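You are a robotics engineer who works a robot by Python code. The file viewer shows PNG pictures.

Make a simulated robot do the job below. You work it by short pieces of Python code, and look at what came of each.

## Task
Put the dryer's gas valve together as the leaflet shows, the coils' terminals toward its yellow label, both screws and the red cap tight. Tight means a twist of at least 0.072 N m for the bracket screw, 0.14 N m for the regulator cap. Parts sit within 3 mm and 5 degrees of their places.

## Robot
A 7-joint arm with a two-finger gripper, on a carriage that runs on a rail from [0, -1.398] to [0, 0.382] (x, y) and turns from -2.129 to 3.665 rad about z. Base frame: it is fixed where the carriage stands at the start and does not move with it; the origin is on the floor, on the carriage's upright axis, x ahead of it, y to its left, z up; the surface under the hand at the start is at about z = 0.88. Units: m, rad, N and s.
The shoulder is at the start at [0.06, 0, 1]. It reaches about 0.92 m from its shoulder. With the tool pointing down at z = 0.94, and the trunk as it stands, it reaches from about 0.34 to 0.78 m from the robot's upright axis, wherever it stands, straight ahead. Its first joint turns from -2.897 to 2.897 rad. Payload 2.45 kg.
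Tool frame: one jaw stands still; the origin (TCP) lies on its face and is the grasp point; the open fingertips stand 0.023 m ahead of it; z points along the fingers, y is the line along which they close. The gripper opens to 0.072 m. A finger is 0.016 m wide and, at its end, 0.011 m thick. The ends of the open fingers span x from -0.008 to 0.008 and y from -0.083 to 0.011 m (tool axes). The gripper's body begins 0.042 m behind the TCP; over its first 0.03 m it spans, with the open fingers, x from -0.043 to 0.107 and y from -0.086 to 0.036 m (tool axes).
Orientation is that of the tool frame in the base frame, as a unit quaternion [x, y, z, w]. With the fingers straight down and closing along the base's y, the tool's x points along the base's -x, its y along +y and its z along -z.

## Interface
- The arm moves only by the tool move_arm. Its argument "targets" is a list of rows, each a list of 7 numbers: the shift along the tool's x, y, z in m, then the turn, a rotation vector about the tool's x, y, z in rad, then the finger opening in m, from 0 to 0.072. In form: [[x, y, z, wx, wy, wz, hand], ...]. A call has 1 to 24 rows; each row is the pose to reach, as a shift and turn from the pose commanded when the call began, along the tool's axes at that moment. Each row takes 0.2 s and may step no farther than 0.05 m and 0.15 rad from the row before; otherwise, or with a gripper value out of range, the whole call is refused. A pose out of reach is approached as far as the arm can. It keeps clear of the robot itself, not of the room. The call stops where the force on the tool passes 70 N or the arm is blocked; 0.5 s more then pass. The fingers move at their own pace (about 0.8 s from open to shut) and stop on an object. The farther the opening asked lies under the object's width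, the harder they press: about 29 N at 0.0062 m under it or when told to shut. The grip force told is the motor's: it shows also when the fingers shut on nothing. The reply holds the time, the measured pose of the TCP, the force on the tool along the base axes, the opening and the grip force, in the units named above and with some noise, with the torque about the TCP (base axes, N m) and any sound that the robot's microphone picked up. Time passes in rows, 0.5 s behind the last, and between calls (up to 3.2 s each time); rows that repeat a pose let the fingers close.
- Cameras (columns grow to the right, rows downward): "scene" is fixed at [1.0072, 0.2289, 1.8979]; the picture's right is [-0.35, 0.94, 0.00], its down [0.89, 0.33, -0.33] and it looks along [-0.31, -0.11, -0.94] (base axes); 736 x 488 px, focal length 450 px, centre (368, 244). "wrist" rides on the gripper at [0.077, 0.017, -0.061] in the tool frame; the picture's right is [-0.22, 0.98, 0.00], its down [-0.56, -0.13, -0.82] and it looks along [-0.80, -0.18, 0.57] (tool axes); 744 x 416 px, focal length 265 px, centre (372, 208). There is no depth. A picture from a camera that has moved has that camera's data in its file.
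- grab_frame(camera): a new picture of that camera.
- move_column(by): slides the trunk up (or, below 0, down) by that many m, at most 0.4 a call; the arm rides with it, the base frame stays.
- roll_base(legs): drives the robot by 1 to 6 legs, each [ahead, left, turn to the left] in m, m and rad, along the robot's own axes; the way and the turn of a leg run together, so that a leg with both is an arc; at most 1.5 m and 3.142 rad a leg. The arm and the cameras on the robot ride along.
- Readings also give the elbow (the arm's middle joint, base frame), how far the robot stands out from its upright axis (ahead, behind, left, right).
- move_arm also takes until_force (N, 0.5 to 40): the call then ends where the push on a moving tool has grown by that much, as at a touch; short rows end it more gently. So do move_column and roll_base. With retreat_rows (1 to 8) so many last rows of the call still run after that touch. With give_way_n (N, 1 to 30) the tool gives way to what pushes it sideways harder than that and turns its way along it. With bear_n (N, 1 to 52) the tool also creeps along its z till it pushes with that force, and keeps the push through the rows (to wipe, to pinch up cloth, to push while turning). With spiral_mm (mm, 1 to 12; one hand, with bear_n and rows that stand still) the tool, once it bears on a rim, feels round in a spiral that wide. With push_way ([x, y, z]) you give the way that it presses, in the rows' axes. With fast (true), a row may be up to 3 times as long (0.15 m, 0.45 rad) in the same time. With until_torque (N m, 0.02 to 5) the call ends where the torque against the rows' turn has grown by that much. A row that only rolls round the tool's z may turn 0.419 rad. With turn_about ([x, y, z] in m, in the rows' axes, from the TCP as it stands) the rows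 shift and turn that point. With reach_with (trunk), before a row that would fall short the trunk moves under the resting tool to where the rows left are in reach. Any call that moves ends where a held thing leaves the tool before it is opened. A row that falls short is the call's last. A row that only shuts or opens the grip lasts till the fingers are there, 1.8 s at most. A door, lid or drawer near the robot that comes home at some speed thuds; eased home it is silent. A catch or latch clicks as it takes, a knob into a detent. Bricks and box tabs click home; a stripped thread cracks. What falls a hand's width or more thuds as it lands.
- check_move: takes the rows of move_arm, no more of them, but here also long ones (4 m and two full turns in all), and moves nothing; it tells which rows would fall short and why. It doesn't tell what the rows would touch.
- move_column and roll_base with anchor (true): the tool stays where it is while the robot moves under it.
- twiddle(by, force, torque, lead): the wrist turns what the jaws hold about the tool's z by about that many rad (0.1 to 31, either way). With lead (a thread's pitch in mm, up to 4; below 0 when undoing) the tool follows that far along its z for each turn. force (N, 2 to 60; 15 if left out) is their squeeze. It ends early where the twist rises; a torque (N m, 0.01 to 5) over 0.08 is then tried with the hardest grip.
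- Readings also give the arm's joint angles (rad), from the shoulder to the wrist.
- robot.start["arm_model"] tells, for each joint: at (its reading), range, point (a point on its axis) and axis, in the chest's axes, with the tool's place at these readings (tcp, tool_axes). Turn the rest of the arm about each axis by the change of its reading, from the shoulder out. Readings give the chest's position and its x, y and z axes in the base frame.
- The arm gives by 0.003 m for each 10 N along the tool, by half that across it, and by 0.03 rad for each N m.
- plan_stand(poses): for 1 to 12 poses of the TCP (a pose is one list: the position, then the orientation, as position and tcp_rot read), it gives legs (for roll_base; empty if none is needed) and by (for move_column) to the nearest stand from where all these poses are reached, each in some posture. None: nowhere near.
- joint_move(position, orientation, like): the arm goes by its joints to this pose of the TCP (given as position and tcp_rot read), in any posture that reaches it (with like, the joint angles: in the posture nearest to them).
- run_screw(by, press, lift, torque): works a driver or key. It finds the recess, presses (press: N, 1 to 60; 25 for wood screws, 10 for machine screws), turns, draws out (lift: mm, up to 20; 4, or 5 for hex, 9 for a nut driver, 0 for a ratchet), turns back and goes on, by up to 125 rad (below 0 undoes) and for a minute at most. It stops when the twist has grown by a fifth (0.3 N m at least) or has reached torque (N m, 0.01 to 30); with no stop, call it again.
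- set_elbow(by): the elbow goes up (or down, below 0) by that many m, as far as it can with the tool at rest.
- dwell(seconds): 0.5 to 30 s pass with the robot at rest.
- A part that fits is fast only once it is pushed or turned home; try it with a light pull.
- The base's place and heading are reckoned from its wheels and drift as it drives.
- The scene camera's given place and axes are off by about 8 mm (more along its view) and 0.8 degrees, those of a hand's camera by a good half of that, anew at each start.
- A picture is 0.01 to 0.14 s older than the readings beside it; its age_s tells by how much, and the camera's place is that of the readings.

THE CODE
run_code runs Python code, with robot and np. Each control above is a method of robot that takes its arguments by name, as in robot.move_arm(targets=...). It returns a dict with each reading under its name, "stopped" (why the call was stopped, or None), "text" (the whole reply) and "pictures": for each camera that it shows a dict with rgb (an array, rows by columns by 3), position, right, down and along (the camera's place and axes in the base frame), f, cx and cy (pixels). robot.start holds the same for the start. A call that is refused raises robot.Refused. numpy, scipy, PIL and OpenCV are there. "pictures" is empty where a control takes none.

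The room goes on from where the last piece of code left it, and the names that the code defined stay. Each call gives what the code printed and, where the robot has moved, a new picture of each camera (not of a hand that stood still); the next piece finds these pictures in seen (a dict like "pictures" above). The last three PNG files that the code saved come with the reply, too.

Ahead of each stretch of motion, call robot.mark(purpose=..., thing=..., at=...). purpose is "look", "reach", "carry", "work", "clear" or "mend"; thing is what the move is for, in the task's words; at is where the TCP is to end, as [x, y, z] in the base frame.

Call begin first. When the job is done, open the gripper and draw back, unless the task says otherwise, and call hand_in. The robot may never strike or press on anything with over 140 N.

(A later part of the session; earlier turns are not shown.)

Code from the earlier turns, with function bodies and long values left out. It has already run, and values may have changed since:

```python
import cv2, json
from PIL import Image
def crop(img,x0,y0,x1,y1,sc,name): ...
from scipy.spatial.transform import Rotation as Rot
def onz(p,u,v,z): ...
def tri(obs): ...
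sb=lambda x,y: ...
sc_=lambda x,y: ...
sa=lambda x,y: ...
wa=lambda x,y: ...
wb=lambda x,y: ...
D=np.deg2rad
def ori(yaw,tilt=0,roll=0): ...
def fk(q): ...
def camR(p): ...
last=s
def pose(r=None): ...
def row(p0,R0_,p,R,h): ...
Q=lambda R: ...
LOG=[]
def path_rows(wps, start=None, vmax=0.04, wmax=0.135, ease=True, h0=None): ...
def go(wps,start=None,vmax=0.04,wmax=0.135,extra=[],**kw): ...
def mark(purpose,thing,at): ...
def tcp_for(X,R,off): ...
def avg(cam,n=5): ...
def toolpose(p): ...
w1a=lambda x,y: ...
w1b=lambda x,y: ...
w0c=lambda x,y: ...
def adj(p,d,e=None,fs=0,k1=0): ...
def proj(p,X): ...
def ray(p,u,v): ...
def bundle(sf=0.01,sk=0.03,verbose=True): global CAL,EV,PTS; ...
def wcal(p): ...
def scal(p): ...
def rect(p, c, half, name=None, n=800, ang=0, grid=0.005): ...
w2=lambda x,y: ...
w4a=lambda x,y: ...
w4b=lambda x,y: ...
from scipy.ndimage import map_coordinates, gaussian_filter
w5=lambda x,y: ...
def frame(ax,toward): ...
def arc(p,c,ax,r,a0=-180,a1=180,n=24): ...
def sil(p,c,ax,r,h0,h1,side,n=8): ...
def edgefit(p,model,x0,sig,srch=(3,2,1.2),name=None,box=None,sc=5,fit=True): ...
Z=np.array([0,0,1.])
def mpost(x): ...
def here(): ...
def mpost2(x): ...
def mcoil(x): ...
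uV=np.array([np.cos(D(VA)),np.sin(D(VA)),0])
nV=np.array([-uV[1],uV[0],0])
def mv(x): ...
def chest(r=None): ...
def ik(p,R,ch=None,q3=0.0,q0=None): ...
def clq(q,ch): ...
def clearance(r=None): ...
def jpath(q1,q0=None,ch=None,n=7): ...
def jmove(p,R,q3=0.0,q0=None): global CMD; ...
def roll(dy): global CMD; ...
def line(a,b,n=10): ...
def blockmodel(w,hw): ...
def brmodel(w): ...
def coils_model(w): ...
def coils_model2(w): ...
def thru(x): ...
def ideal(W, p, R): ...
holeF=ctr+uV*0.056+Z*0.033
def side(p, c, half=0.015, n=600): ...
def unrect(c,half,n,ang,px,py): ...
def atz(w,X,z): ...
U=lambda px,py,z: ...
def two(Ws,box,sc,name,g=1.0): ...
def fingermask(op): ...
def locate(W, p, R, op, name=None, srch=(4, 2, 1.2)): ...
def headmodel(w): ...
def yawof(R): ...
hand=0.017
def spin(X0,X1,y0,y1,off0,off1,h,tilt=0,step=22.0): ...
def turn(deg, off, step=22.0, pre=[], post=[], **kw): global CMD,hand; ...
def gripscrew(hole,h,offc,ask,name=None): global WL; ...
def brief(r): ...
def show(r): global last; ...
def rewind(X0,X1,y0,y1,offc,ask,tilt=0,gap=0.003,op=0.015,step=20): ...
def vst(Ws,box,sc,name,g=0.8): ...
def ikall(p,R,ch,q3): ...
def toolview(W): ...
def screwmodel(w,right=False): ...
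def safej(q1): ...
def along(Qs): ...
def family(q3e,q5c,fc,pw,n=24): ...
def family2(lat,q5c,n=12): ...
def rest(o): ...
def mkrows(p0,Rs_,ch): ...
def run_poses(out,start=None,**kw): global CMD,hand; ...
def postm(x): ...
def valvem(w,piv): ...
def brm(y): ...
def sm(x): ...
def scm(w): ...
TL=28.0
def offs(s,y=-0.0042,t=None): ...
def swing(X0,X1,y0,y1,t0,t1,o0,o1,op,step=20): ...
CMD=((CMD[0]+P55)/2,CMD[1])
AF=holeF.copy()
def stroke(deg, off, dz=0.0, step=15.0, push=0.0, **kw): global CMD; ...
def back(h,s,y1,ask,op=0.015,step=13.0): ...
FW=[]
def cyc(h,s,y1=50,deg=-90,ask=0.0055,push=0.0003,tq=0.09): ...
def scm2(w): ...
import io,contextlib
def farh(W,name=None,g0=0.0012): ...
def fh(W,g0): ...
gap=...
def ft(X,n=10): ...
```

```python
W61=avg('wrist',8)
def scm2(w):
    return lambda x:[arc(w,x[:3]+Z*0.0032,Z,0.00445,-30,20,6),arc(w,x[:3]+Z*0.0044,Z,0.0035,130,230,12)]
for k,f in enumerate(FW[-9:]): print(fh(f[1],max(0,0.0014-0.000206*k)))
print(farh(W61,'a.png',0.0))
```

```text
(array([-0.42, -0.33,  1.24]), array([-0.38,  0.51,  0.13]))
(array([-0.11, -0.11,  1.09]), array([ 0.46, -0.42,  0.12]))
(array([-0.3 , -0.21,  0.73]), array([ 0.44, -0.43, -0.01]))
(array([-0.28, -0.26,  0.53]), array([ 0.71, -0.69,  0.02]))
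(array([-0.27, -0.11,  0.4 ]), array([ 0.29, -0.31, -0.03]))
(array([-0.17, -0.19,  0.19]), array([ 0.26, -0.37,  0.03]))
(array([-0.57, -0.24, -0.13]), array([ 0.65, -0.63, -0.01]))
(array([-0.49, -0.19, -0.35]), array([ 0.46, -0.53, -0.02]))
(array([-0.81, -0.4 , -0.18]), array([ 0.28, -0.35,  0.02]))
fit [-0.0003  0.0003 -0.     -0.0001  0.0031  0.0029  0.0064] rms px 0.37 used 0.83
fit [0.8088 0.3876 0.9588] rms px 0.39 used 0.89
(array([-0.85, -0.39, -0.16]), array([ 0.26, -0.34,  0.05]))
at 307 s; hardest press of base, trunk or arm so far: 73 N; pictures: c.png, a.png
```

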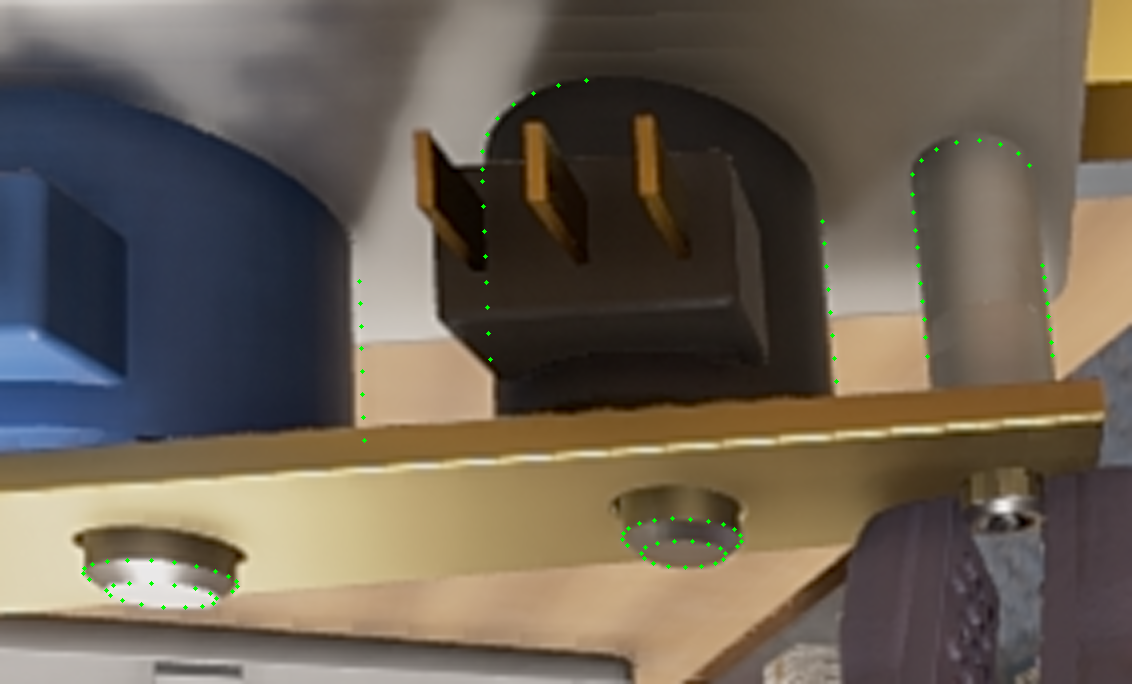

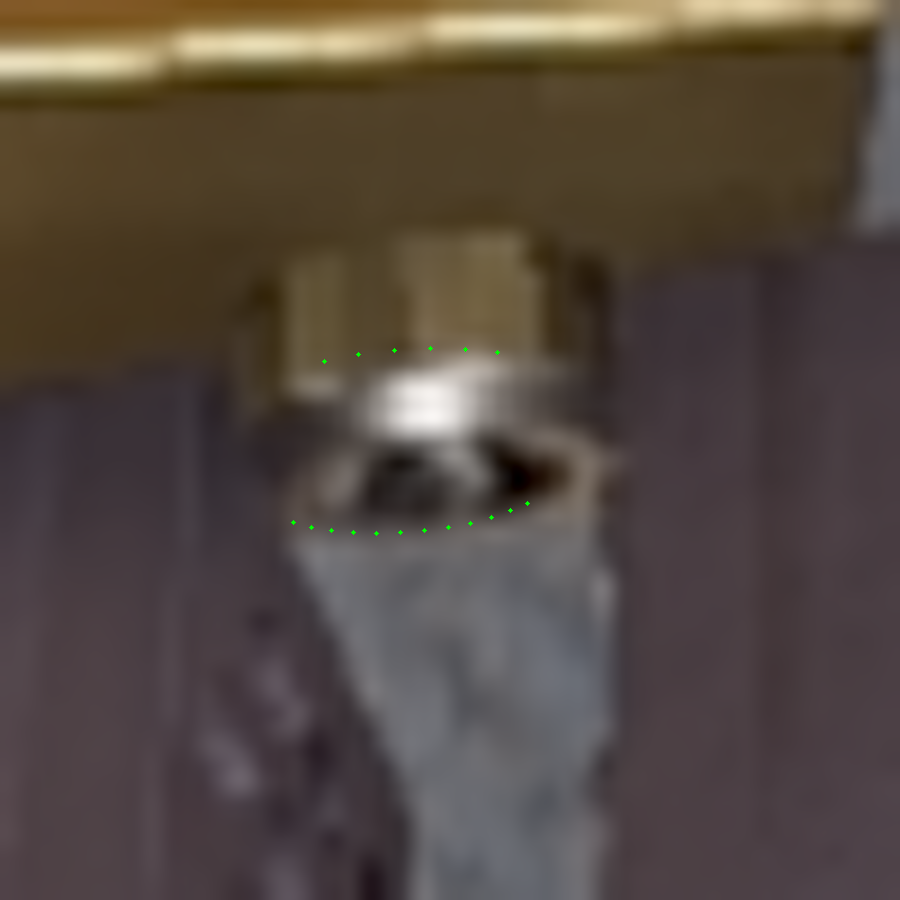

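```python
ok=cyc(0.0003,0.0014,y1=51,deg=-92.5,push=0.0,ask=0.0,tq=0.05)
print(last['text'])
two([f[0] for f in FW[-2:]]+[FW[-1][1]],(325,120,375,170),9,'a.png',0.75)
```

```text
p [0.8035, 0.3852, 0.9855] F [0.8, 0.7, 2.5] M [0.01, -0.02, 0.06] g 0.0074 29.2 q3 0.555 q7 -1.162 cl 0.021 []
  p [0.8078, 0.3952, 0.9855] F [-3.3, 1.4, 0.2] M [0.02, 0.05, -0.01] g 0.0079 29.3 q3 -0.429 q7 0.649 cl 0.025 []
t: 313.0
position: [0.8078, 0.3952, 0.9855]
tcp_rot: [0.346, 0.906, -0.086, 0.227]
force: [-3.3, 1.4, 0.2]
moment: [0.02, 0.05, -0.01]
grip_width: 0.0079
grip_force: 29.3
joint angles: [-0.302, 1.143, -0.429, 0.887, -0.25, 0.972, 0.649]
elbow: [0.4281, 0.4505, 1.2359]
joints allow a turn about the tool's z of: [2.967, -4.014]
trunk travel left (down, up): [-0.581, 0.009]
robot x, y, heading: [-0.001, 0.3498, 0.015]
stands out: [0.83, 0.228, 0.245, 1.957]
chest position: [0.0009, 0.3472, 1.0977]
chest axes: [[1.0, 0.0062, 0.0004], [-0.0062, 1.0, -0.0001], [-0.0004, 0.0001, 1.0]]
hardest press of base, trunk or arm so far: 73 N
stops so far: 1
at 313 s; hardest press of base, trunk or arm so far: 73 N; pictures: scene, wrist, a.png
```

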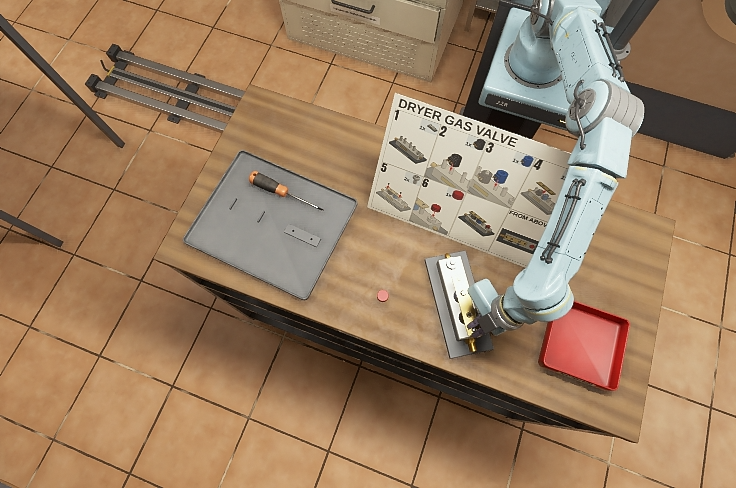

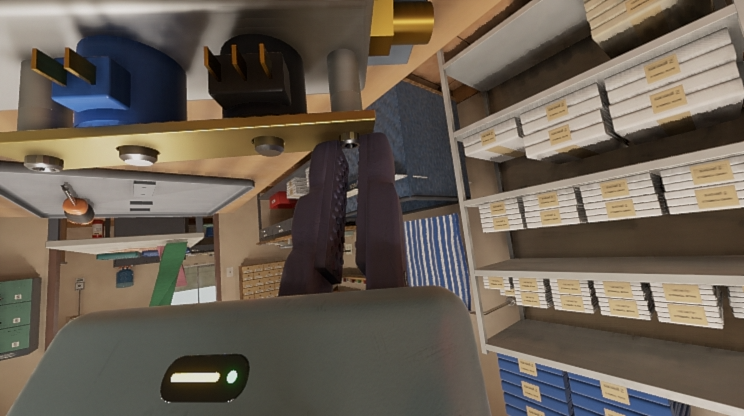

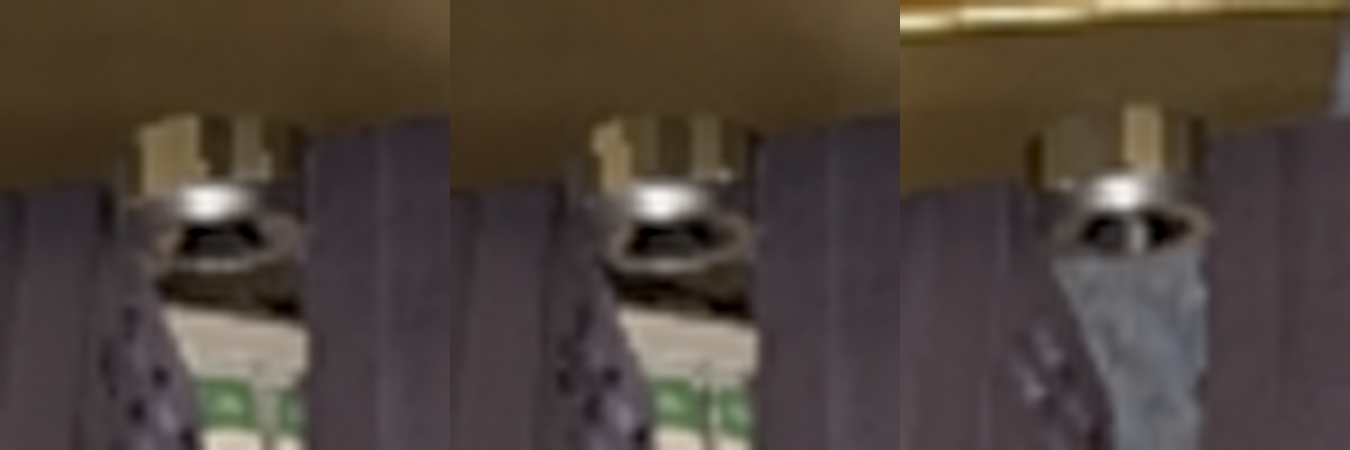

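```python
W62=avg('wrist',8)
print(set(k for l in LOG for k in l.keys()))
print([(l['t'],l.get('sound') or l.get('sounds')) for l in LOG if any('sound' in k or 'hear' in k for k in l)])
def scm2(w):
    return lambda x:[arc(w,np.r_[holeF[:2],x[2]]+Z*0.0044,Z,0.0035,130,230,12)]
for k,f in enumerate(FW):
    print(k,fh(f[1],max(0,0.00365-0.000206*k)))
def scm2(w):
    return lambda x:[arc(w,np.r_[holeF[:2],x[2]]+Z*0.0044,Z,0.0035,130,230,12),arc(w,np.r_[holeF[:2],x[2]],Z,0.00445,-40,40,8)]
print(farh(W62,'a.png',0.0))
```

```text
{'chest axes', 'fingers rolled', 'grip_force', 'text', 'trunk travel left (down, up)', 'stopped in row 13', 'stopped in row 5', 'stopped in row 10', 'stopped in row 7', 'hardest press of base, trunk or arm so far', 'stopped in row 8', 'the forearm leant on something, up to 38 N', 'tcp_rot', 'grip_width', 'position', 'stopped', 'out of reach, approached as far as the arm can', 'moment', 'elbow', 'stops so far', 'chest position', 'force', 'mean force', 't', 'joint angles', "joints allow a turn about the tool's z of", 'robot x, y, heading', 'strokes', 'stands out', 'stopped in row 9', 'the forearm leant on something, up to 76 N', 'stopped in row 16'}
[]
0 (array([0.  , 0.  , 3.49]), array([-0.24, -0.32,  0.71]))
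1 (array([0.  , 0.  , 3.41]), array([-0.88,  0.54,  0.78]))
2 (array([0.  , 0.  , 3.19]), array([-0.74,  0.16,  1.01]))
3 (array([0.  , 0.  , 2.88]), array([-0.87,  0.68,  0.21]))
4 (array([0.  , 0.  , 2.73]), array([-0.43,  0.21,  0.75]))
5 (array([0.  , 0.  , 2.58]), array([-0.44,  0.22,  0.56]))
6 (array([0.  , 0.  , 2.29]), array([-0.59,  0.42,  0.6 ]))
7 (array([0.  , 0.  , 1.89]), array([-0.28,  0.37,  0.04]))
8 (array([0.  , 0.  , 1.73]), array([-0.26,  0.2 ,  0.09]))
9 (array([0.  , 0.  , 1.59]), array([-0.35, -0.01,  0.1 ]))
10 (array([0. , 0. , 1.4]), array([-0.22,  0.1 ,  0.14]))
11 (array([0. , 0. , 1.2]), array([-0.38,  0.51,  0.13]))
12 (array([0.  , 0.  , 0.96]), array([ 0.46, -0.42,  0.12]))
13 (array([0.  , 0.  , 0.62]), array([ 0.44, -0.43, -0.01]))
14 (array([0.  , 0.  , 0.44]), array([ 0.71, -0.69,  0.02]))
15 (array([0. , 0. , 0.2]), array([ 0.29, -0.31, -0.03]))
16 (array([0.  , 0.  , 0.12]), array([ 0.26, -0.37,  0.03]))
17 (array([ 0.  ,  0.  , -0.27]), array([ 0.65, -0.63, -0.01]))
18 (array([ 0.  ,  0.  , -0.51]), array([ 0.46, -0.53, -0.02]))
19 (array([ 0.  ,  0.  , -0.39]), array([ 0.28, -0.35,  0.02]))
20 (array([ 0.  ,  0.  , -0.53]), array([-0.31, -0.14,  0.61]))
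fit [ 0.0003  0.0002 -0.0006 -0.      0.0027  0.0009  0.0064] rms px 0.42 used 0.82
fit [0.8097 0.388  0.9586] rms px 0.55 used 0.75
(array([ 0.  ,  0.  , -0.36]), array([-0.31, -0.15,  0.62]))
at 313 s; hardest press of base, trunk or arm so far: 73 N; pictures: c.png, a.png
```

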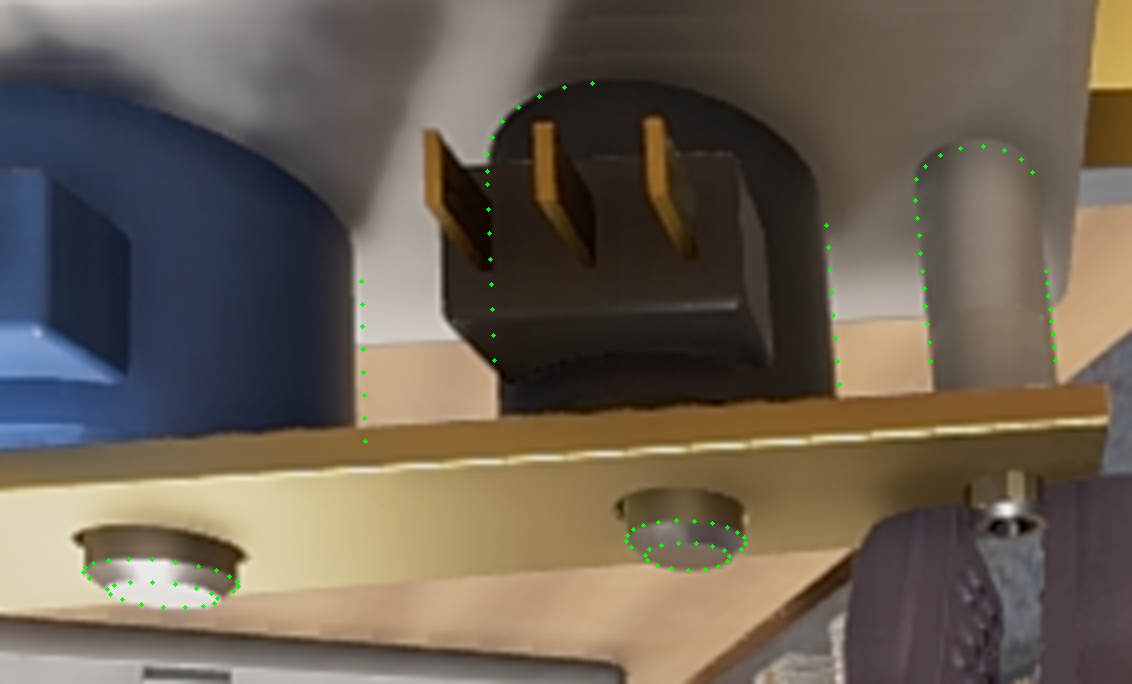

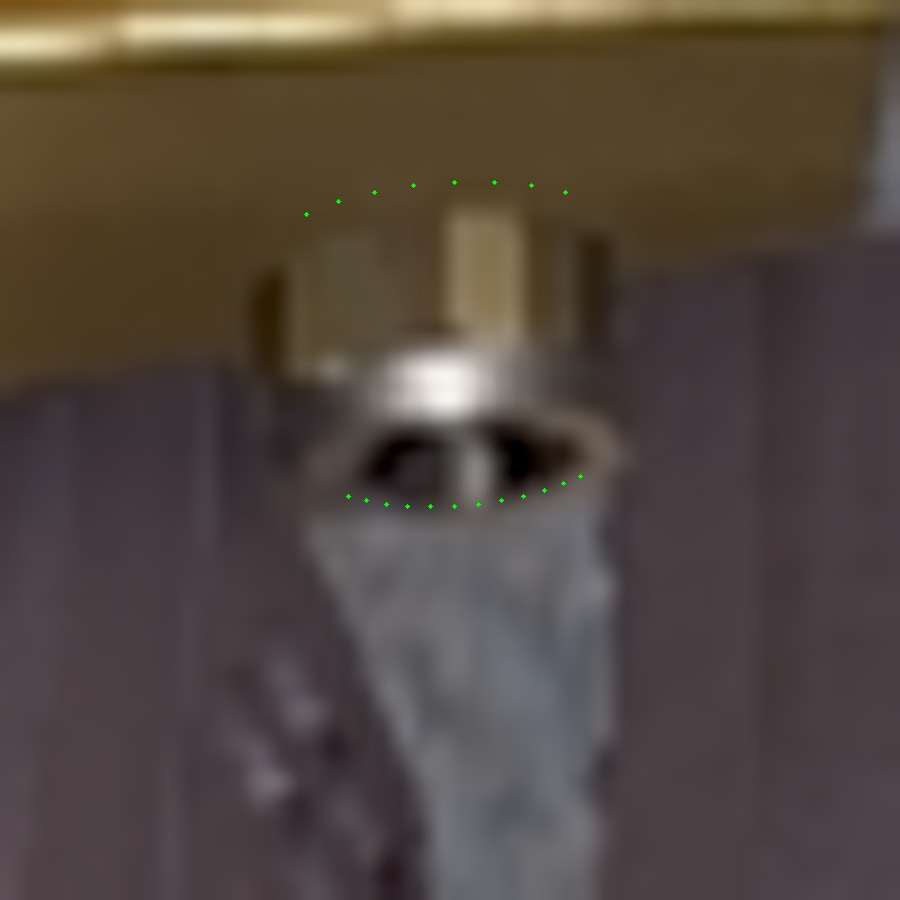

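```python
def camfit(W):
    with contextlib.redirect_stdout(io.StringIO()):
        R_=toolpose(W)[1];p_=tcp_for(AF+Z*0.001,ori(-40,TL),offs(0.002))
        w=ideal(W,p_,R_);piv=p_+R_@[0,0,0.023]
        x=edgefit(w,valvem(w,piv),[0,0,0,0,0,0,0.0065],[.001,.001,.001,.002,.002,.003,.0001])
    return ideal(W,p_-x[:3],R_)
def blob(W,g0):
    w=camfit(W);d=w['position']-holeF;d[2]=0;d/=np.linalg.norm(d)
    P=lambda g:proj(w,np.array([holeF+d*0.004+Z*(g+0.0038)]))[0]
    u=P(g0);x0,y0=int(u[0])-5,int(u[1])-2
    a=np.clip(W['rgb'][y0:y0+5,x0:x0+8].min(2)-150,0,None);yy=(a.sum(1)*(np.arange(5)+y0+0.5)).sum()/a.sum()
    return round((g0+(yy-u[1])/(P(g0+0.001)[1]-u[1])*0.001)*1000,2)
print([blob(f[1],max(0.0001,0.0037-0.0002*k)) for k,f in enumerate(FW)])
def grid(Ws,box,sc,name,per=6,g=0.7):
    ims=[cv2.resize(W['rgb'][box[1]:box[3],box[0]:box[2]],None,fx=sc,fy=sc,interpolation=cv2.INTER_LANCZOS4) for W in Ws]
    while len(ims)%per: ims.append(ims[0]*0)
    im=np.clip(np.vstack([np.hstack(ims[i:i+per]) for i in range(0,len(ims),per)]),0,255);Image.fromarray((255*(im/255)**g).astype(np.uint8)).save(name)
grid([f[1] for f in FW[-10:]],(335,128,363,156),10,'a.png',5)
grid([f[0] for f in FW[-10:]],(335,128,363,156),10,'b.png',5)
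grid([f[1] for f in FW[-10:]],(105,135,175,175),4,'c.png',5)
```

```text
[np.float64(3.98), np.float64(3.79), np.float64(3.61), np.float64(3.5), np.float64(3.17), np.float64(2.99), np.float64(2.79), np.float64(2.49), np.float64(2.25), np.float64(2.17), np.float64(1.96), np.float64(1.67), np.float64(1.5), np.float64(1.09), np.float64(0.94), np.float64(0.73), np.float64(0.71), np.float64(0.42), np.float64(0.31), np.float64(0.31), np.float64(0.27)]
at 313 s; hardest press of base, trunk or arm so far: 73 N; pictures: a.png, b.png, c.png
```

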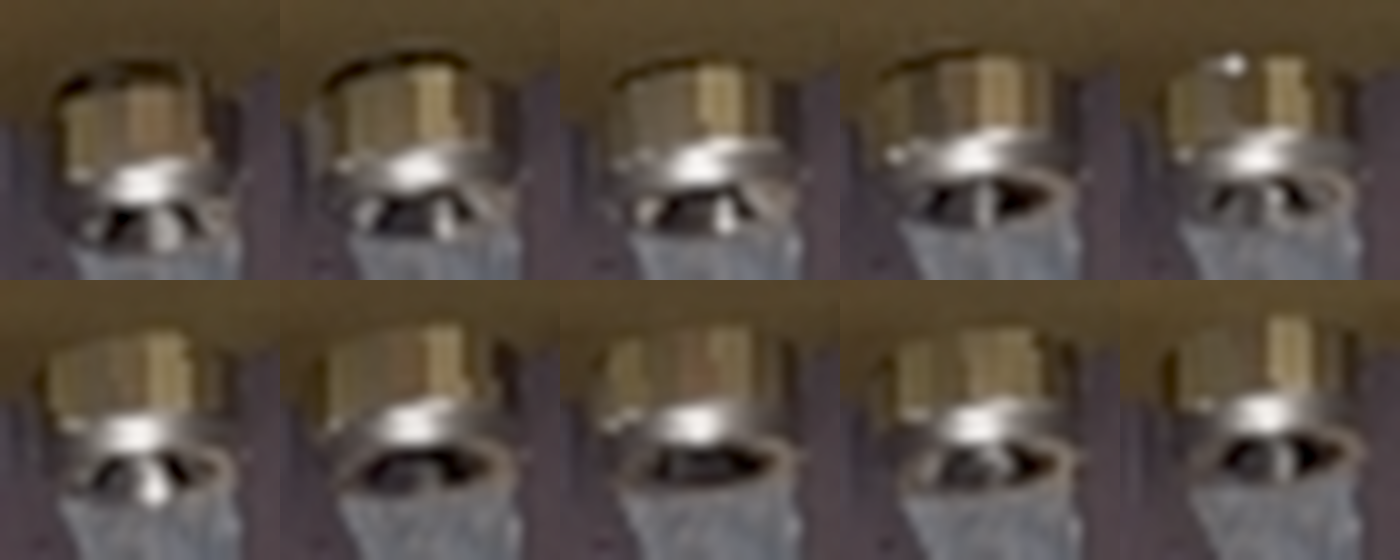

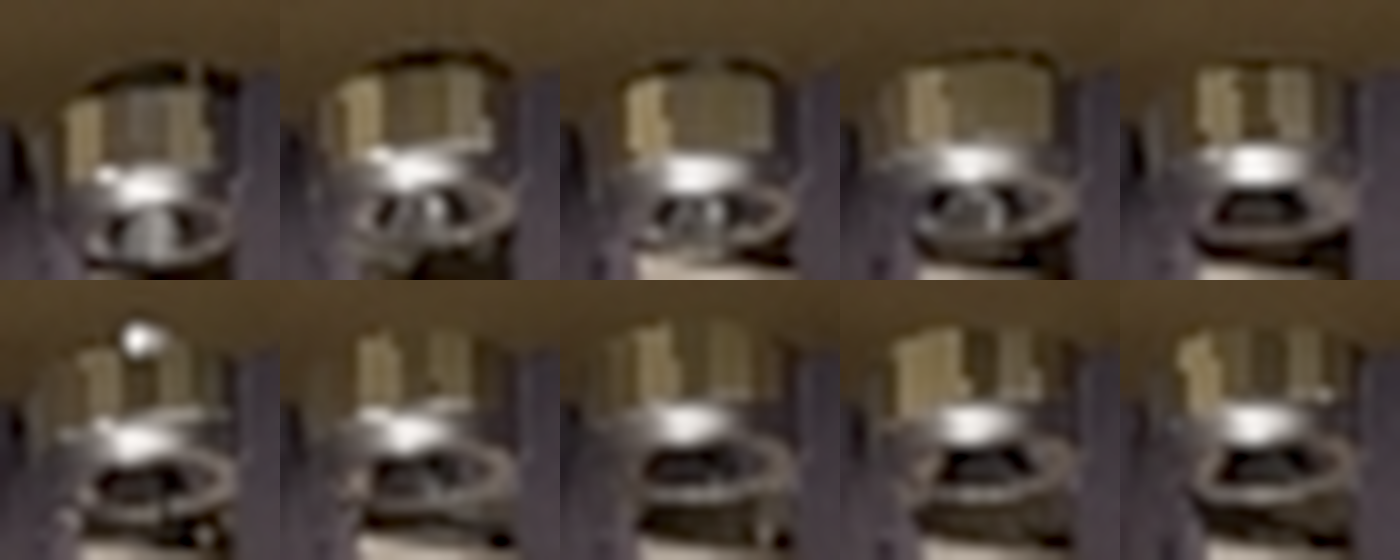

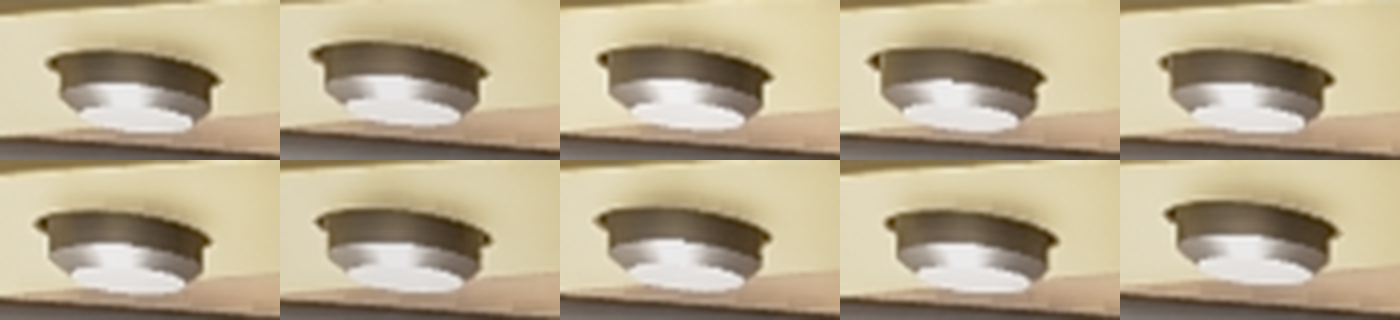

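```python
ok=cyc(0.0004,0.0014,y1=51,deg=-92.5,push=0.0,ask=0.0,tq=0.03)
print(last['text'])
grid([FW[-2][0],FW[-2][1],FW[-1][0],FW[-1][1]],(330,123,368,161),9,'a.png',4)
```

```text
p [0.8036, 0.3851, 0.9853] F [-0.1, 0.3, 2.8] M [-0.06, -0.01, 0.03] g 0.0079 29.0 q3 0.546 q7 -1.159 cl 0.023 []
  p [0.8073, 0.3919, 0.9862] F [-4.8, -0.4, 4.6] M [-0.02, 0.07, -0.01] g 0.0079 28.8 q3 -0.405 q7 0.668 cl 0.026 []
t: 318.8
position: [0.8073, 0.3919, 0.9862]
tcp_rot: [0.346, 0.906, -0.086, 0.228]
force: [-4.8, -0.4, 4.6]
moment: [-0.02, 0.07, -0.01]
grip_width: 0.0079
grip_force: 28.8
joint angles: [-0.293, 1.14, -0.405, 0.885, -0.283, 0.972, 0.668]
elbow: [0.4317, 0.4482, 1.237]
joints allow a turn about the tool's z of: [2.967, -4.014]
trunk travel left (down, up): [-0.581, 0.009]
robot x, y, heading: [-0.001, 0.3497, 0.013]
stands out: [0.83, 0.228, 0.245, 1.957]
chest position: [-0.0, 0.3477, 1.0978]
chest axes: [[1.0, 0.0061, 0.0005], [-0.0061, 1.0, 0.0001], [-0.0005, -0.0001, 1.0]]
hardest press of base, trunk or arm so far: 73 N
stops so far: 1
at 319 s; hardest press of base, trunk or arm so far: 73 N; pictures: scene, wrist, a.png
```

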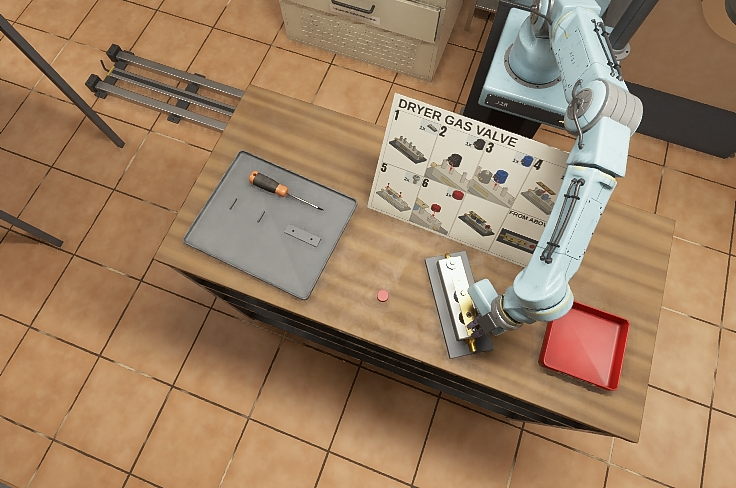

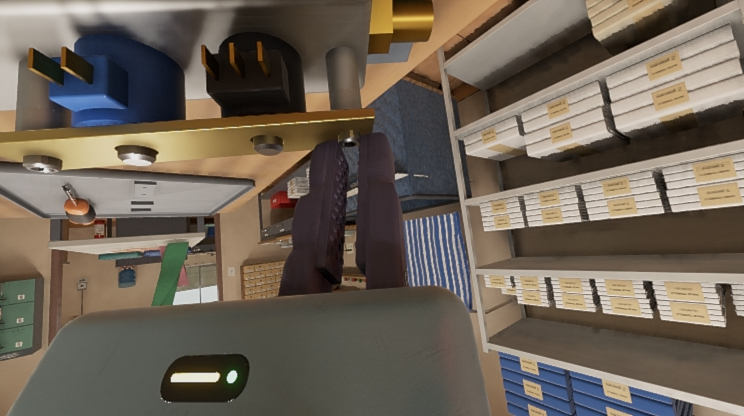

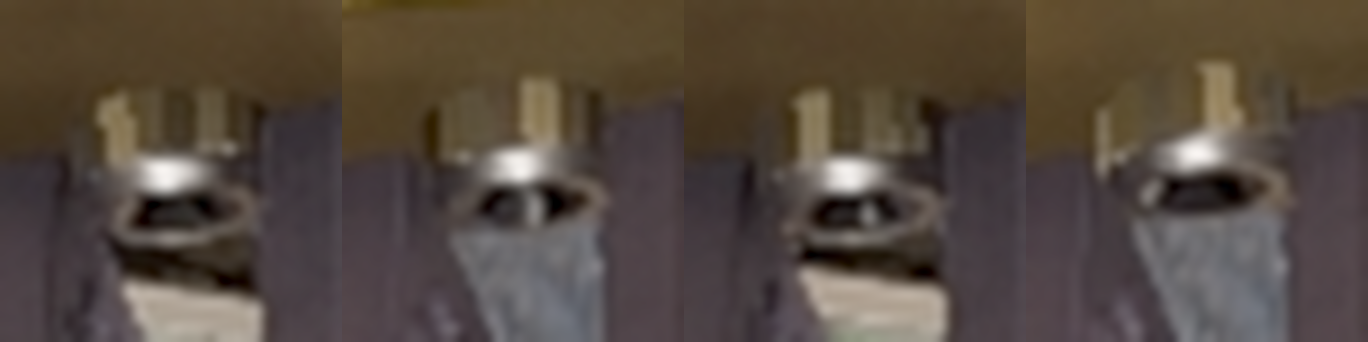

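```python
for l in LOG:
    if l['stopped'] or 'strokes' in l: print(l['t'],l['stopped'],l['force'],l['moment'],[x for x in l['text'].split('\n') if 'stop' in x or 'roll' in x or 'strok' in x])
print(blob(FW[-1][1],0.0002))
for k in (16,17,18,19,20,21):
    w=camfit(FW[k][1]);R_=toolpose(FW[k][1])[1];w0=ideal(FW[k][1],np.zeros(3),R_);p_=w['position']-w0['position']
    print(k,'head side top in tool',(R_.T@(holeF+Z*0.0032-p_)*1000).round(1),'corner h',round(((p_+R_@[0.008,0,0.023])[2]-0.959)*1000,2))
print([ (l['t'],l['moment'][2],l['grip_width'],l['grip_force']) for l in LOG if 120<l['t']<165])
W63=avg('wrist',12)
grid([W61,W62,W63],(332,123,364,155),15,'a.png',3)
```

```text
20.2 stopped in row 13: the force on the tool changed by as much as was asked; the commanded pose now lies on the row's line, as far along as the tool got [0.6, 0.2, 0.7] [-0.02, 0.01, 0.0] ["stopped in row 13: the force on the tool changed by as much as was asked; the commanded pose now lies on the row's line, as far along as the tool got"]
35.9 stopped in row 16: the force on the tool changed by as much as was asked; the commanded pose now lies on the row's line, as far along as the tool got [1.3, -1.2, -0.2] [0.04, -0.01, -0.01] ["stopped in row 16: the force on the tool changed by as much as was asked; the commanded pose now lies on the row's line, as far along as the tool got"]
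49.4 stopped in row 10: the force on the tool changed by as much as was asked; the commanded pose now lies on the row's line, as far along as the tool got [-0.2, 0.2, 1.4] [-0.03, 0.01, 0.0] ["stopped in row 10: the force on the tool changed by as much as was asked; the commanded pose now lies on the row's line, as far along as the tool got"]
58.6 stopped in row 9: the force on the tool changed by as much as was asked; the commanded pose now lies on the row's line, as far along as the tool got [0.2, 0.7, 0.4] [0.03, -0.05, 0.0] ["stopped in row 9: the force on the tool changed by as much as was asked; the commanded pose now lies on the row's line, as far along as the tool got"]
84.1 stopped in row 7: the force on the tool changed by as much as was asked; the commanded pose now lies on the row's line, as far along as the tool got [-0.3, 0.8, 0.1] [0.0, 0.02, -0.02] ["stopped in row 7: the force on the tool changed by as much as was asked; the commanded pose now lies on the row's line, as far along as the tool got"]
98.2 the arm was blocked (forearm on something outside); the commanded pose is now the measured one [-6.2, -2.1, 2.2] [-0.04, 0.12, 0.0] ['stops so far: 1', 'stopped: the arm was blocked (forearm on something outside); the commanded pose is now the measured one', 'fingers rolled: 2.845', 'strokes: 2']
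159.3 stopped in row 10: the force on the tool changed by as much as was asked; the commanded pose now lies on the row's line, as far along as the tool got [0.3, 0.4, 0.4] [-0.02, 0.01, 0.0] ['stops so far: 1', "stopped in row 10: the force on the tool changed by as much as was asked; the commanded pose now lies on the row's line, as far along as the tool got"]
177.8 stopped in row 8: the force on the tool changed by as much as was asked; the commanded pose now lies on the row's line, as far along as the tool got [-0.6, 0.4, 0.9] [-0.01, 0.0, 0.01] ['stops so far: 1', "stopped in row 8: the force on the tool changed by as much as was asked; the commanded pose now lies on the row's line, as far along as the tool got"]
179.2 stopped in row 5: the force on the tool changed by as much as was asked; the commanded pose now lies on the row's line, as far along as the tool got [-1.0, 2.9, -0.4] [0.02, -0.01, 0.01] ['stops so far: 1', "stopped in row 5: the force on the tool changed by as much as was asked; the commanded pose now lies on the row's line, as far along as the tool got"]
184.3 stopped in row 7: the force on the tool changed by as much as was asked; the commanded pose now lies on the row's line, as far along as the tool got [0.5, 0.3, 0.0] [0.02, 0.01, -0.02] ['stops so far: 1', "stopped in row 7: the force on the tool changed by as much as was asked; the commanded pose now lies on the row's line, as far along as the tool got"]
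0.25
16 head side top in tool [ 5.7 -3.9 21.8] corner h 1.06
17 head side top in tool [ 5.9 -4.  21.6] corner h 1.01
18 head side top in tool [ 5.8 -3.9 21.7] corner h 1.0
19 head side top in tool [ 5.6 -3.9 21.9] corner h 1.04
20 head side top in tool [ 5.3 -3.7 22.6] corner h 1.63
21 head side top in tool [ 6.  -3.7 22.8] corner h 2.05
[(122.6, -0.04, 0.0079, 19.7), (125.9, 0.0, 0.0079, 20.0), (128.7, 0.0, 0.0079, 19.7), (132.4, -0.01, 0.0079, 20.6), (135.2, -0.06, 0.0079, 19.7), (138.5, 0.07, 0.0079, 19.7), (141.4, -0.02, 0.0079, 19.6), (144.7, 0.0, 0.0079, 19.9), (147.5, 0.01, 0.0079, 20.4), (149.2, 0.01, 0.0159, 0.0), (151.2, -0.03, 0.0159, 0.1), (155.3, 0.0, 0.0159, 0.0), (156.6, -0.01, 0.0159, 0.1), (159.3, 0.0, 0.0159, 0.0), (160.5, -0.01, 0.0081, 22.7), (161.9, -0.01, 0.0081, 21.8), (164.2, 0.0, 0.0081, 22.2)]
at 319 s; hardest press of base, trunk or arm so far: 73 N; pictures: a.png
```

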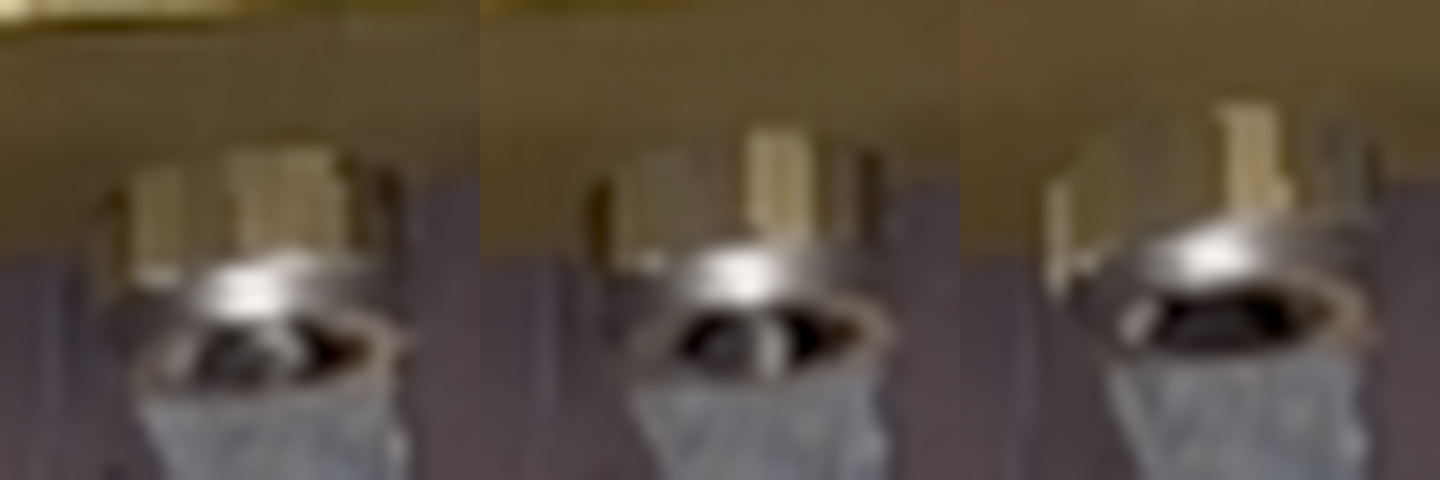

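```python
def unwrap(W,g):
    w=camfit(W);img=W['rgb']
    # centre by the bright spot
    d=w['position']-holeF;a0=np.arctan2(d[1],d[0])
    A=a0+D(np.linspace(-75,75,450));H=np.linspace(0.0003,0.0029,40)
    P=np.array([[holeF+[0.00445*np.cos(a),0.00445*np.sin(a),g+h] for a in A] for h in H]).reshape(-1,3);u=proj(w,P)-0.5
    side=np.stack([map_coordinates(img[...,k],[u[:,1],u[:,0]],order=3) for k in range(3)],-1).reshape(40,450,3)
    t=np.linspace(-0.0045,0.0045,200);P=np.array([[holeF+uV*a+nV*b+Z*(g+0.0042) for a in t] for b in -t]).reshape(-1,3);u=proj(w,P)-0.5
    top=np.stack([map_coordinates(img[...,k],[u[:,1],u[:,0]],order=3) for k in range(3)],-1).reshape(200,200,3)
    return side,top
GS=[blob(f[1],max(0.0002,0.0039-0.0002*k))/1000-0.00025 for k,f in enumerate(FW)]
U=[unwrap(f[1],g) for f,g in zip(FW,GS)]
im=np.vstack([u[0] for u in U]);Image.fromarray(cv2.resize(np.clip((im-30)*2.2,0,255).astype(np.uint8),None,fx=2,fy=1)).save('a.png')
T=[u[1] for u in U]+[U[0][1]*0]*2
im=np.vstack([np.hstack(T[i:i+6]) for i in range(0,24,6)]);Image.fromarray((255*(np.clip(im,0,255)/255)**0.6).astype(np.uint8)).save('b.png')
```

```text
at 319 s; hardest press of base, trunk or arm so far: 73 N; pictures: a.png, b.png
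```

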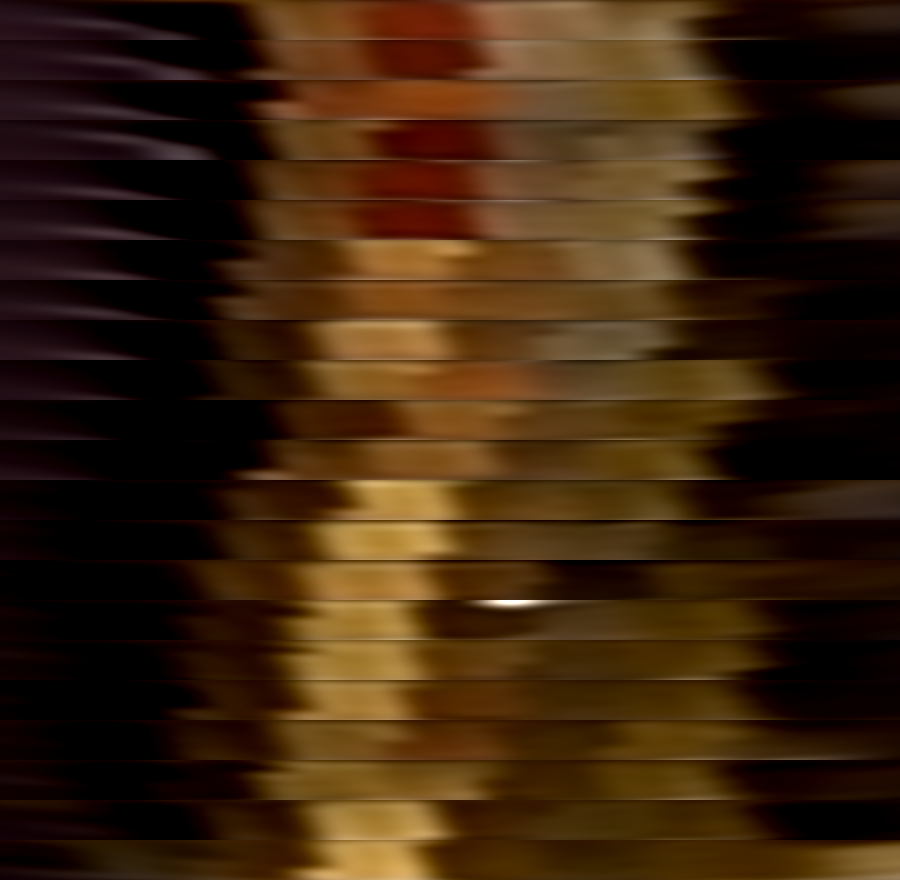

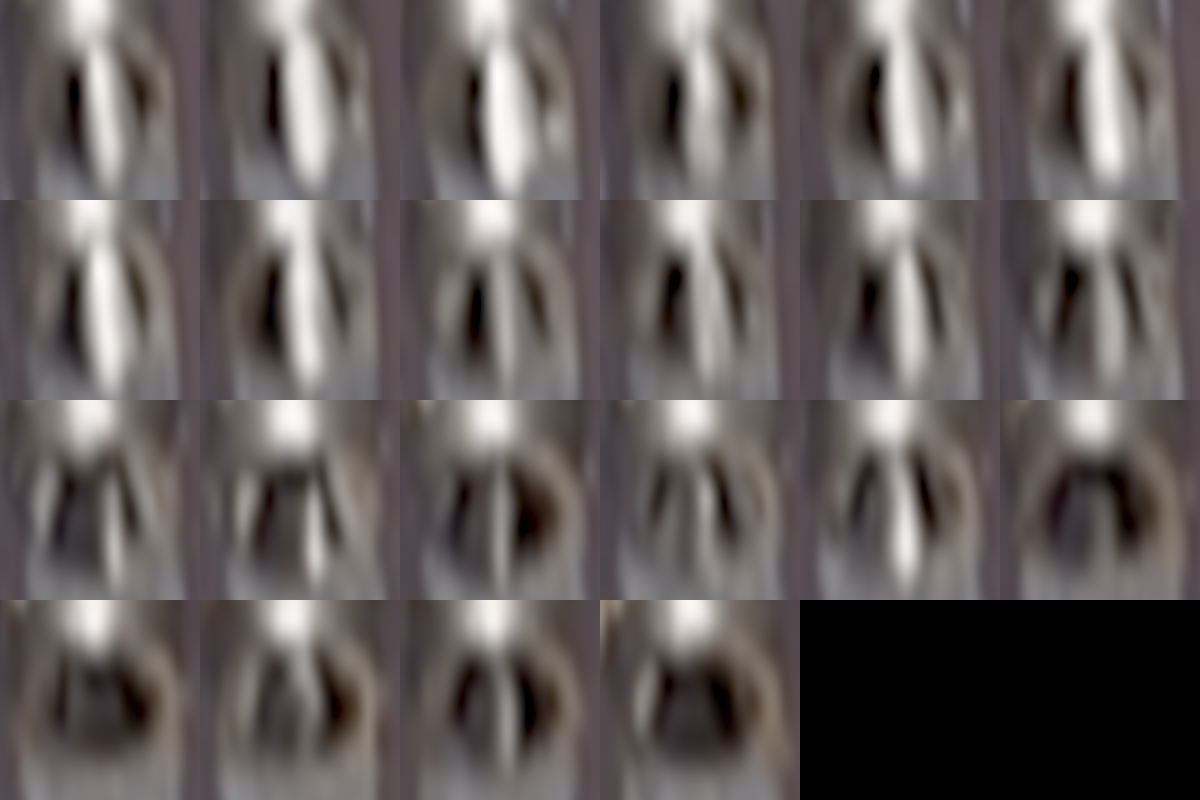

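```python
def back_open(h,s,y1,op=0.014,step=13.0):
    y0=yawof(CMD[1]);X=AF+Z*h;oc=offs(s,-0.0046);oo=offs(s,-0.007);Ra=ori(y0,TL);Rb_=ori(y1,TL)
    out=[(CMD[0],CMD[1],op),(tcp_for(X+Z*0.0006,Ra,oo),Ra,op)]+swing(X+Z*0.0006,X+Z*0.0006,y0,y1,TL,TL,oo,oo,op,step)+[(tcp_for(X,Rb_,oc),Rb_,op)]
    return run_poses(out,start=CMD,fast=True)
def bite(deg,off,ask,nopen=2,step=4.0,**kw):
    global CMD,hand
    p0,Rs_=CMD;ax=Rs_.T@Z;n_=max(1,int(np.ceil(abs(deg)/step-1e-9)))
    rows=[[0,0,0,*[float(v) for v in ax*D(deg)*f],hand if i<nopen else ask] for i,f in enumerate(np.linspace(0,1,n_+1)[1:])]
    r=robot.move_arm(targets=rows,turn_about=[float(v) for v in off],**kw);show(r);hand=ask;d=deg
    if r['stopped']:
        d=(yawof(pose()[1])-yawof(Rs_)-deg/2+180)%360-180+deg/2;print('STOPPED after',d,r['stopped'])
    X=p0+Rs_@np.array(off);Rn=Rot.from_euler('z',D(d)).as_matrix()@Rs_;CMD=(X-Rn@np.array(off),Rn);return r
mark('work','far bracket screw',CMD[0])
r=back_open(0.0003,0.001,40)
Wa=avg('wrist',4)
r=bite(-40,offs(0.001),0.0,until_torque=0.11)
Wb=avg('wrist',4)
grid([Wa,Wb],(320,120,368,161),14,'a.png',2)
print(last['text'])
```

```text
p [0.8038, 0.3866, 0.9842] F [-1.5, 1.0, 3.0] M [0.0, 0.01, 0.01] g 0.0143 0.0 q3 0.487 q7 -0.894 cl 0.039 []
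  p [0.805, 0.3912, 0.984] F [2.2, -2.7, 2.4] M [-0.03, -0.06, 0.0] g 0.0077 28.6 q3 0.021 q7 -0.012 cl 0.065 []
t: 324.2
position: [0.805, 0.3912, 0.984]
tcp_rot: [0.002, 0.97, -0.002, 0.244]
force: [2.2, -2.7, 2.4]
moment: [-0.03, -0.06, 0.0]
grip_width: 0.0077
grip_force: 28.6
joint angles: [-0.051, 1.009, 0.021, 1.112, -0.264, 0.616, -0.012]
elbow: [0.426, 0.371, 1.2811]
joints allow a turn about the tool's z of: [3.84, -3.316]
trunk travel left (down, up): [-0.581, 0.009]
robot x, y, heading: [-0.001, 0.3497, 0.015]
stands out: [0.823, 0.228, 0.245, 1.957]
chest position: [0.0005, 0.3476, 1.0978]
chest axes: [[1.0, 0.0061, 0.0], [-0.0061, 1.0, 0.0002], [0.0, -0.0002, 1.0]]
hardest press of base, trunk or arm so far: 73 N
stops so far: 1
at 324 s; hardest press of base, trunk or arm so far: 73 N; pictures: scene, wrist, a.png
```

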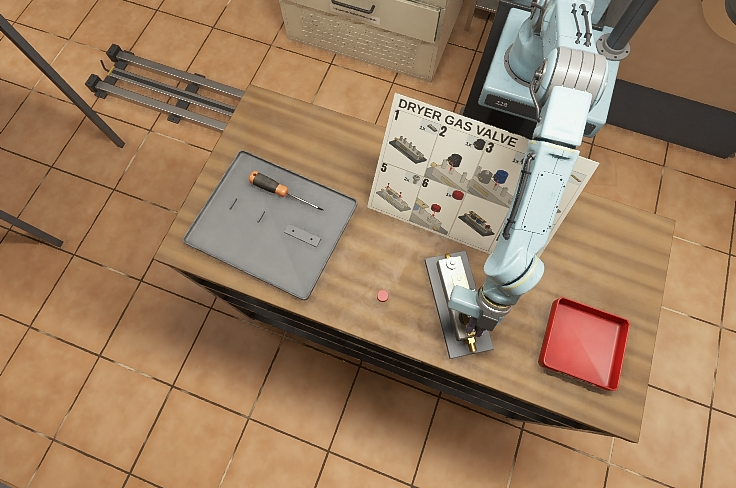

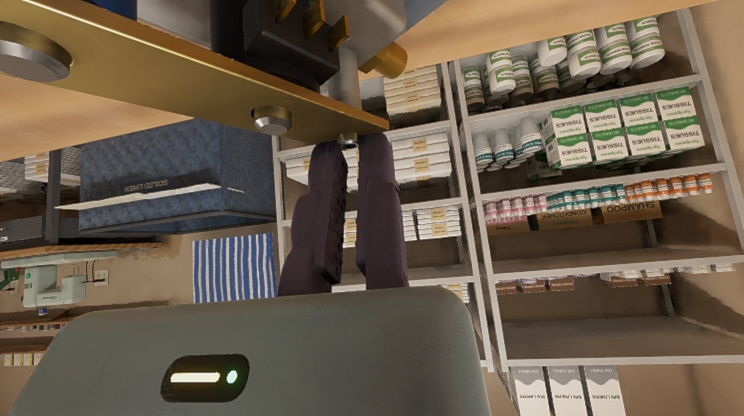

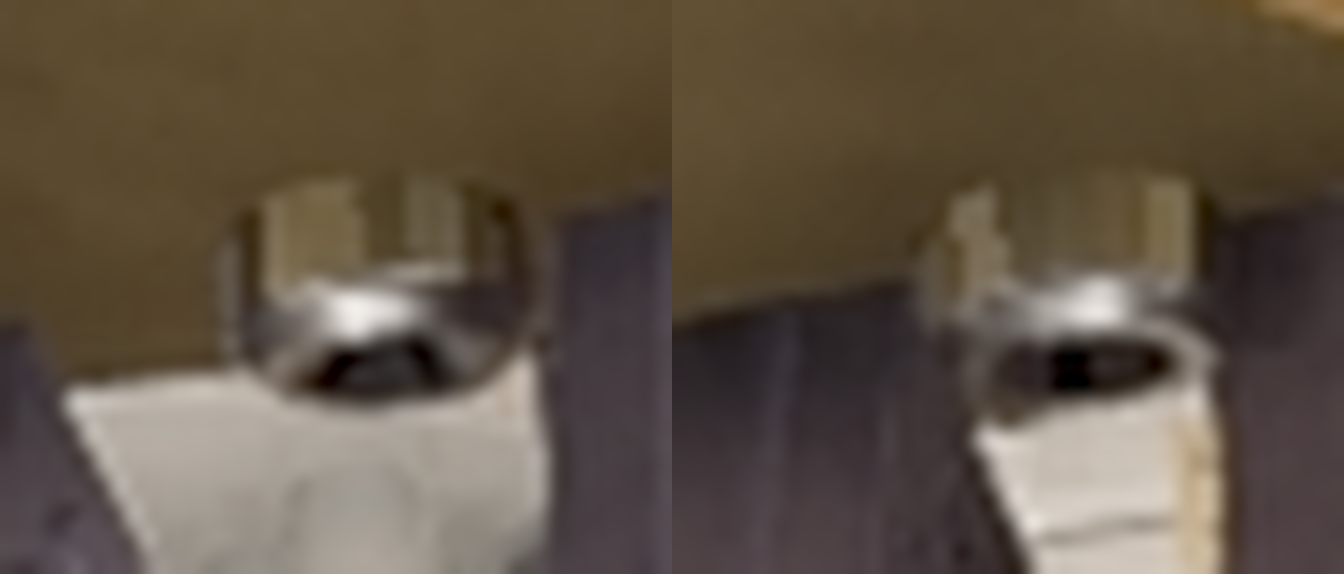

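```python
def bite(deg,off,ask,nopen=2,step=4.0,op=None,**kw):
    global CMD,hand
    p0,Rs_=CMD;ax=Rs_.T@Z;n_=max(1,int(np.ceil(abs(deg)/step-1e-9)));rows=[]
    if op: hand=op;rows=[[0,0,0,0,0,0,op]]
    rows+=[[0,0,0,*[float(v) for v in ax*D(deg)*f],hand if i<nopen else ask] for i,f in enumerate(np.linspace(0,1,n_+1)[1:])]
    r=robot.move_arm(targets=rows,turn_about=[float(v) for v in off],**kw);show(r);hand=ask;d=deg
    if r['stopped']:
        d=(yawof(pose()[1])-yawof(Rs_)-deg/2+180)%360-180+deg/2;print('STOPPED after',d,r['stopped'])
    X=p0+Rs_@np.array(off);Rn=Rot.from_euler('z',D(d)).as_matrix()@Rs_;CMD=(X-Rn@np.array(off),Rn);return r
r=bite(-41,offs(0.001),0.0,op=0.0125,until_torque=0.04)
W64=avg('wrist',8)
grid([W63,W64],(332,123,364,155),15,'a.png',2)
print(last['text'])
if not r['stopped']: print(blob(W64,0.0002))
```

```text
p [0.809, 0.393, 0.9847] F [-2.8, -3.6, 2.0] M [-0.11, 0.03, -0.01] g 0.0078 28.6 q3 -0.415 q7 0.646 cl 0.025 []
t: 327.9
position: [0.809, 0.393, 0.9847]
tcp_rot: [0.34, 0.908, -0.087, 0.228]
force: [-2.8, -3.6, 2.0]
moment: [-0.11, 0.03, -0.01]
grip_width: 0.0078
grip_force: 28.6
joint angles: [-0.297, 1.141, -0.415, 0.883, -0.267, 0.972, 0.646]
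elbow: [0.4306, 0.4482, 1.2343]
joints allow a turn about the tool's z of: [2.967, -4.014]
trunk travel left (down, up): [-0.581, 0.009]
robot x, y, heading: [-0.001, 0.3497, 0.013]
stands out: [0.831, 0.228, 0.245, 1.957]
chest position: [0.0003, 0.3476, 1.0978]
chest axes: [[1.0, 0.0061, 0.0002], [-0.0061, 1.0, 0.0002], [-0.0002, -0.0002, 1.0]]
hardest press of base, trunk or arm so far: 73 N
stops so far: 1
0.25
at 328 s; hardest press of base, trunk or arm so far: 73 N; pictures: scene, wrist, a.png
```

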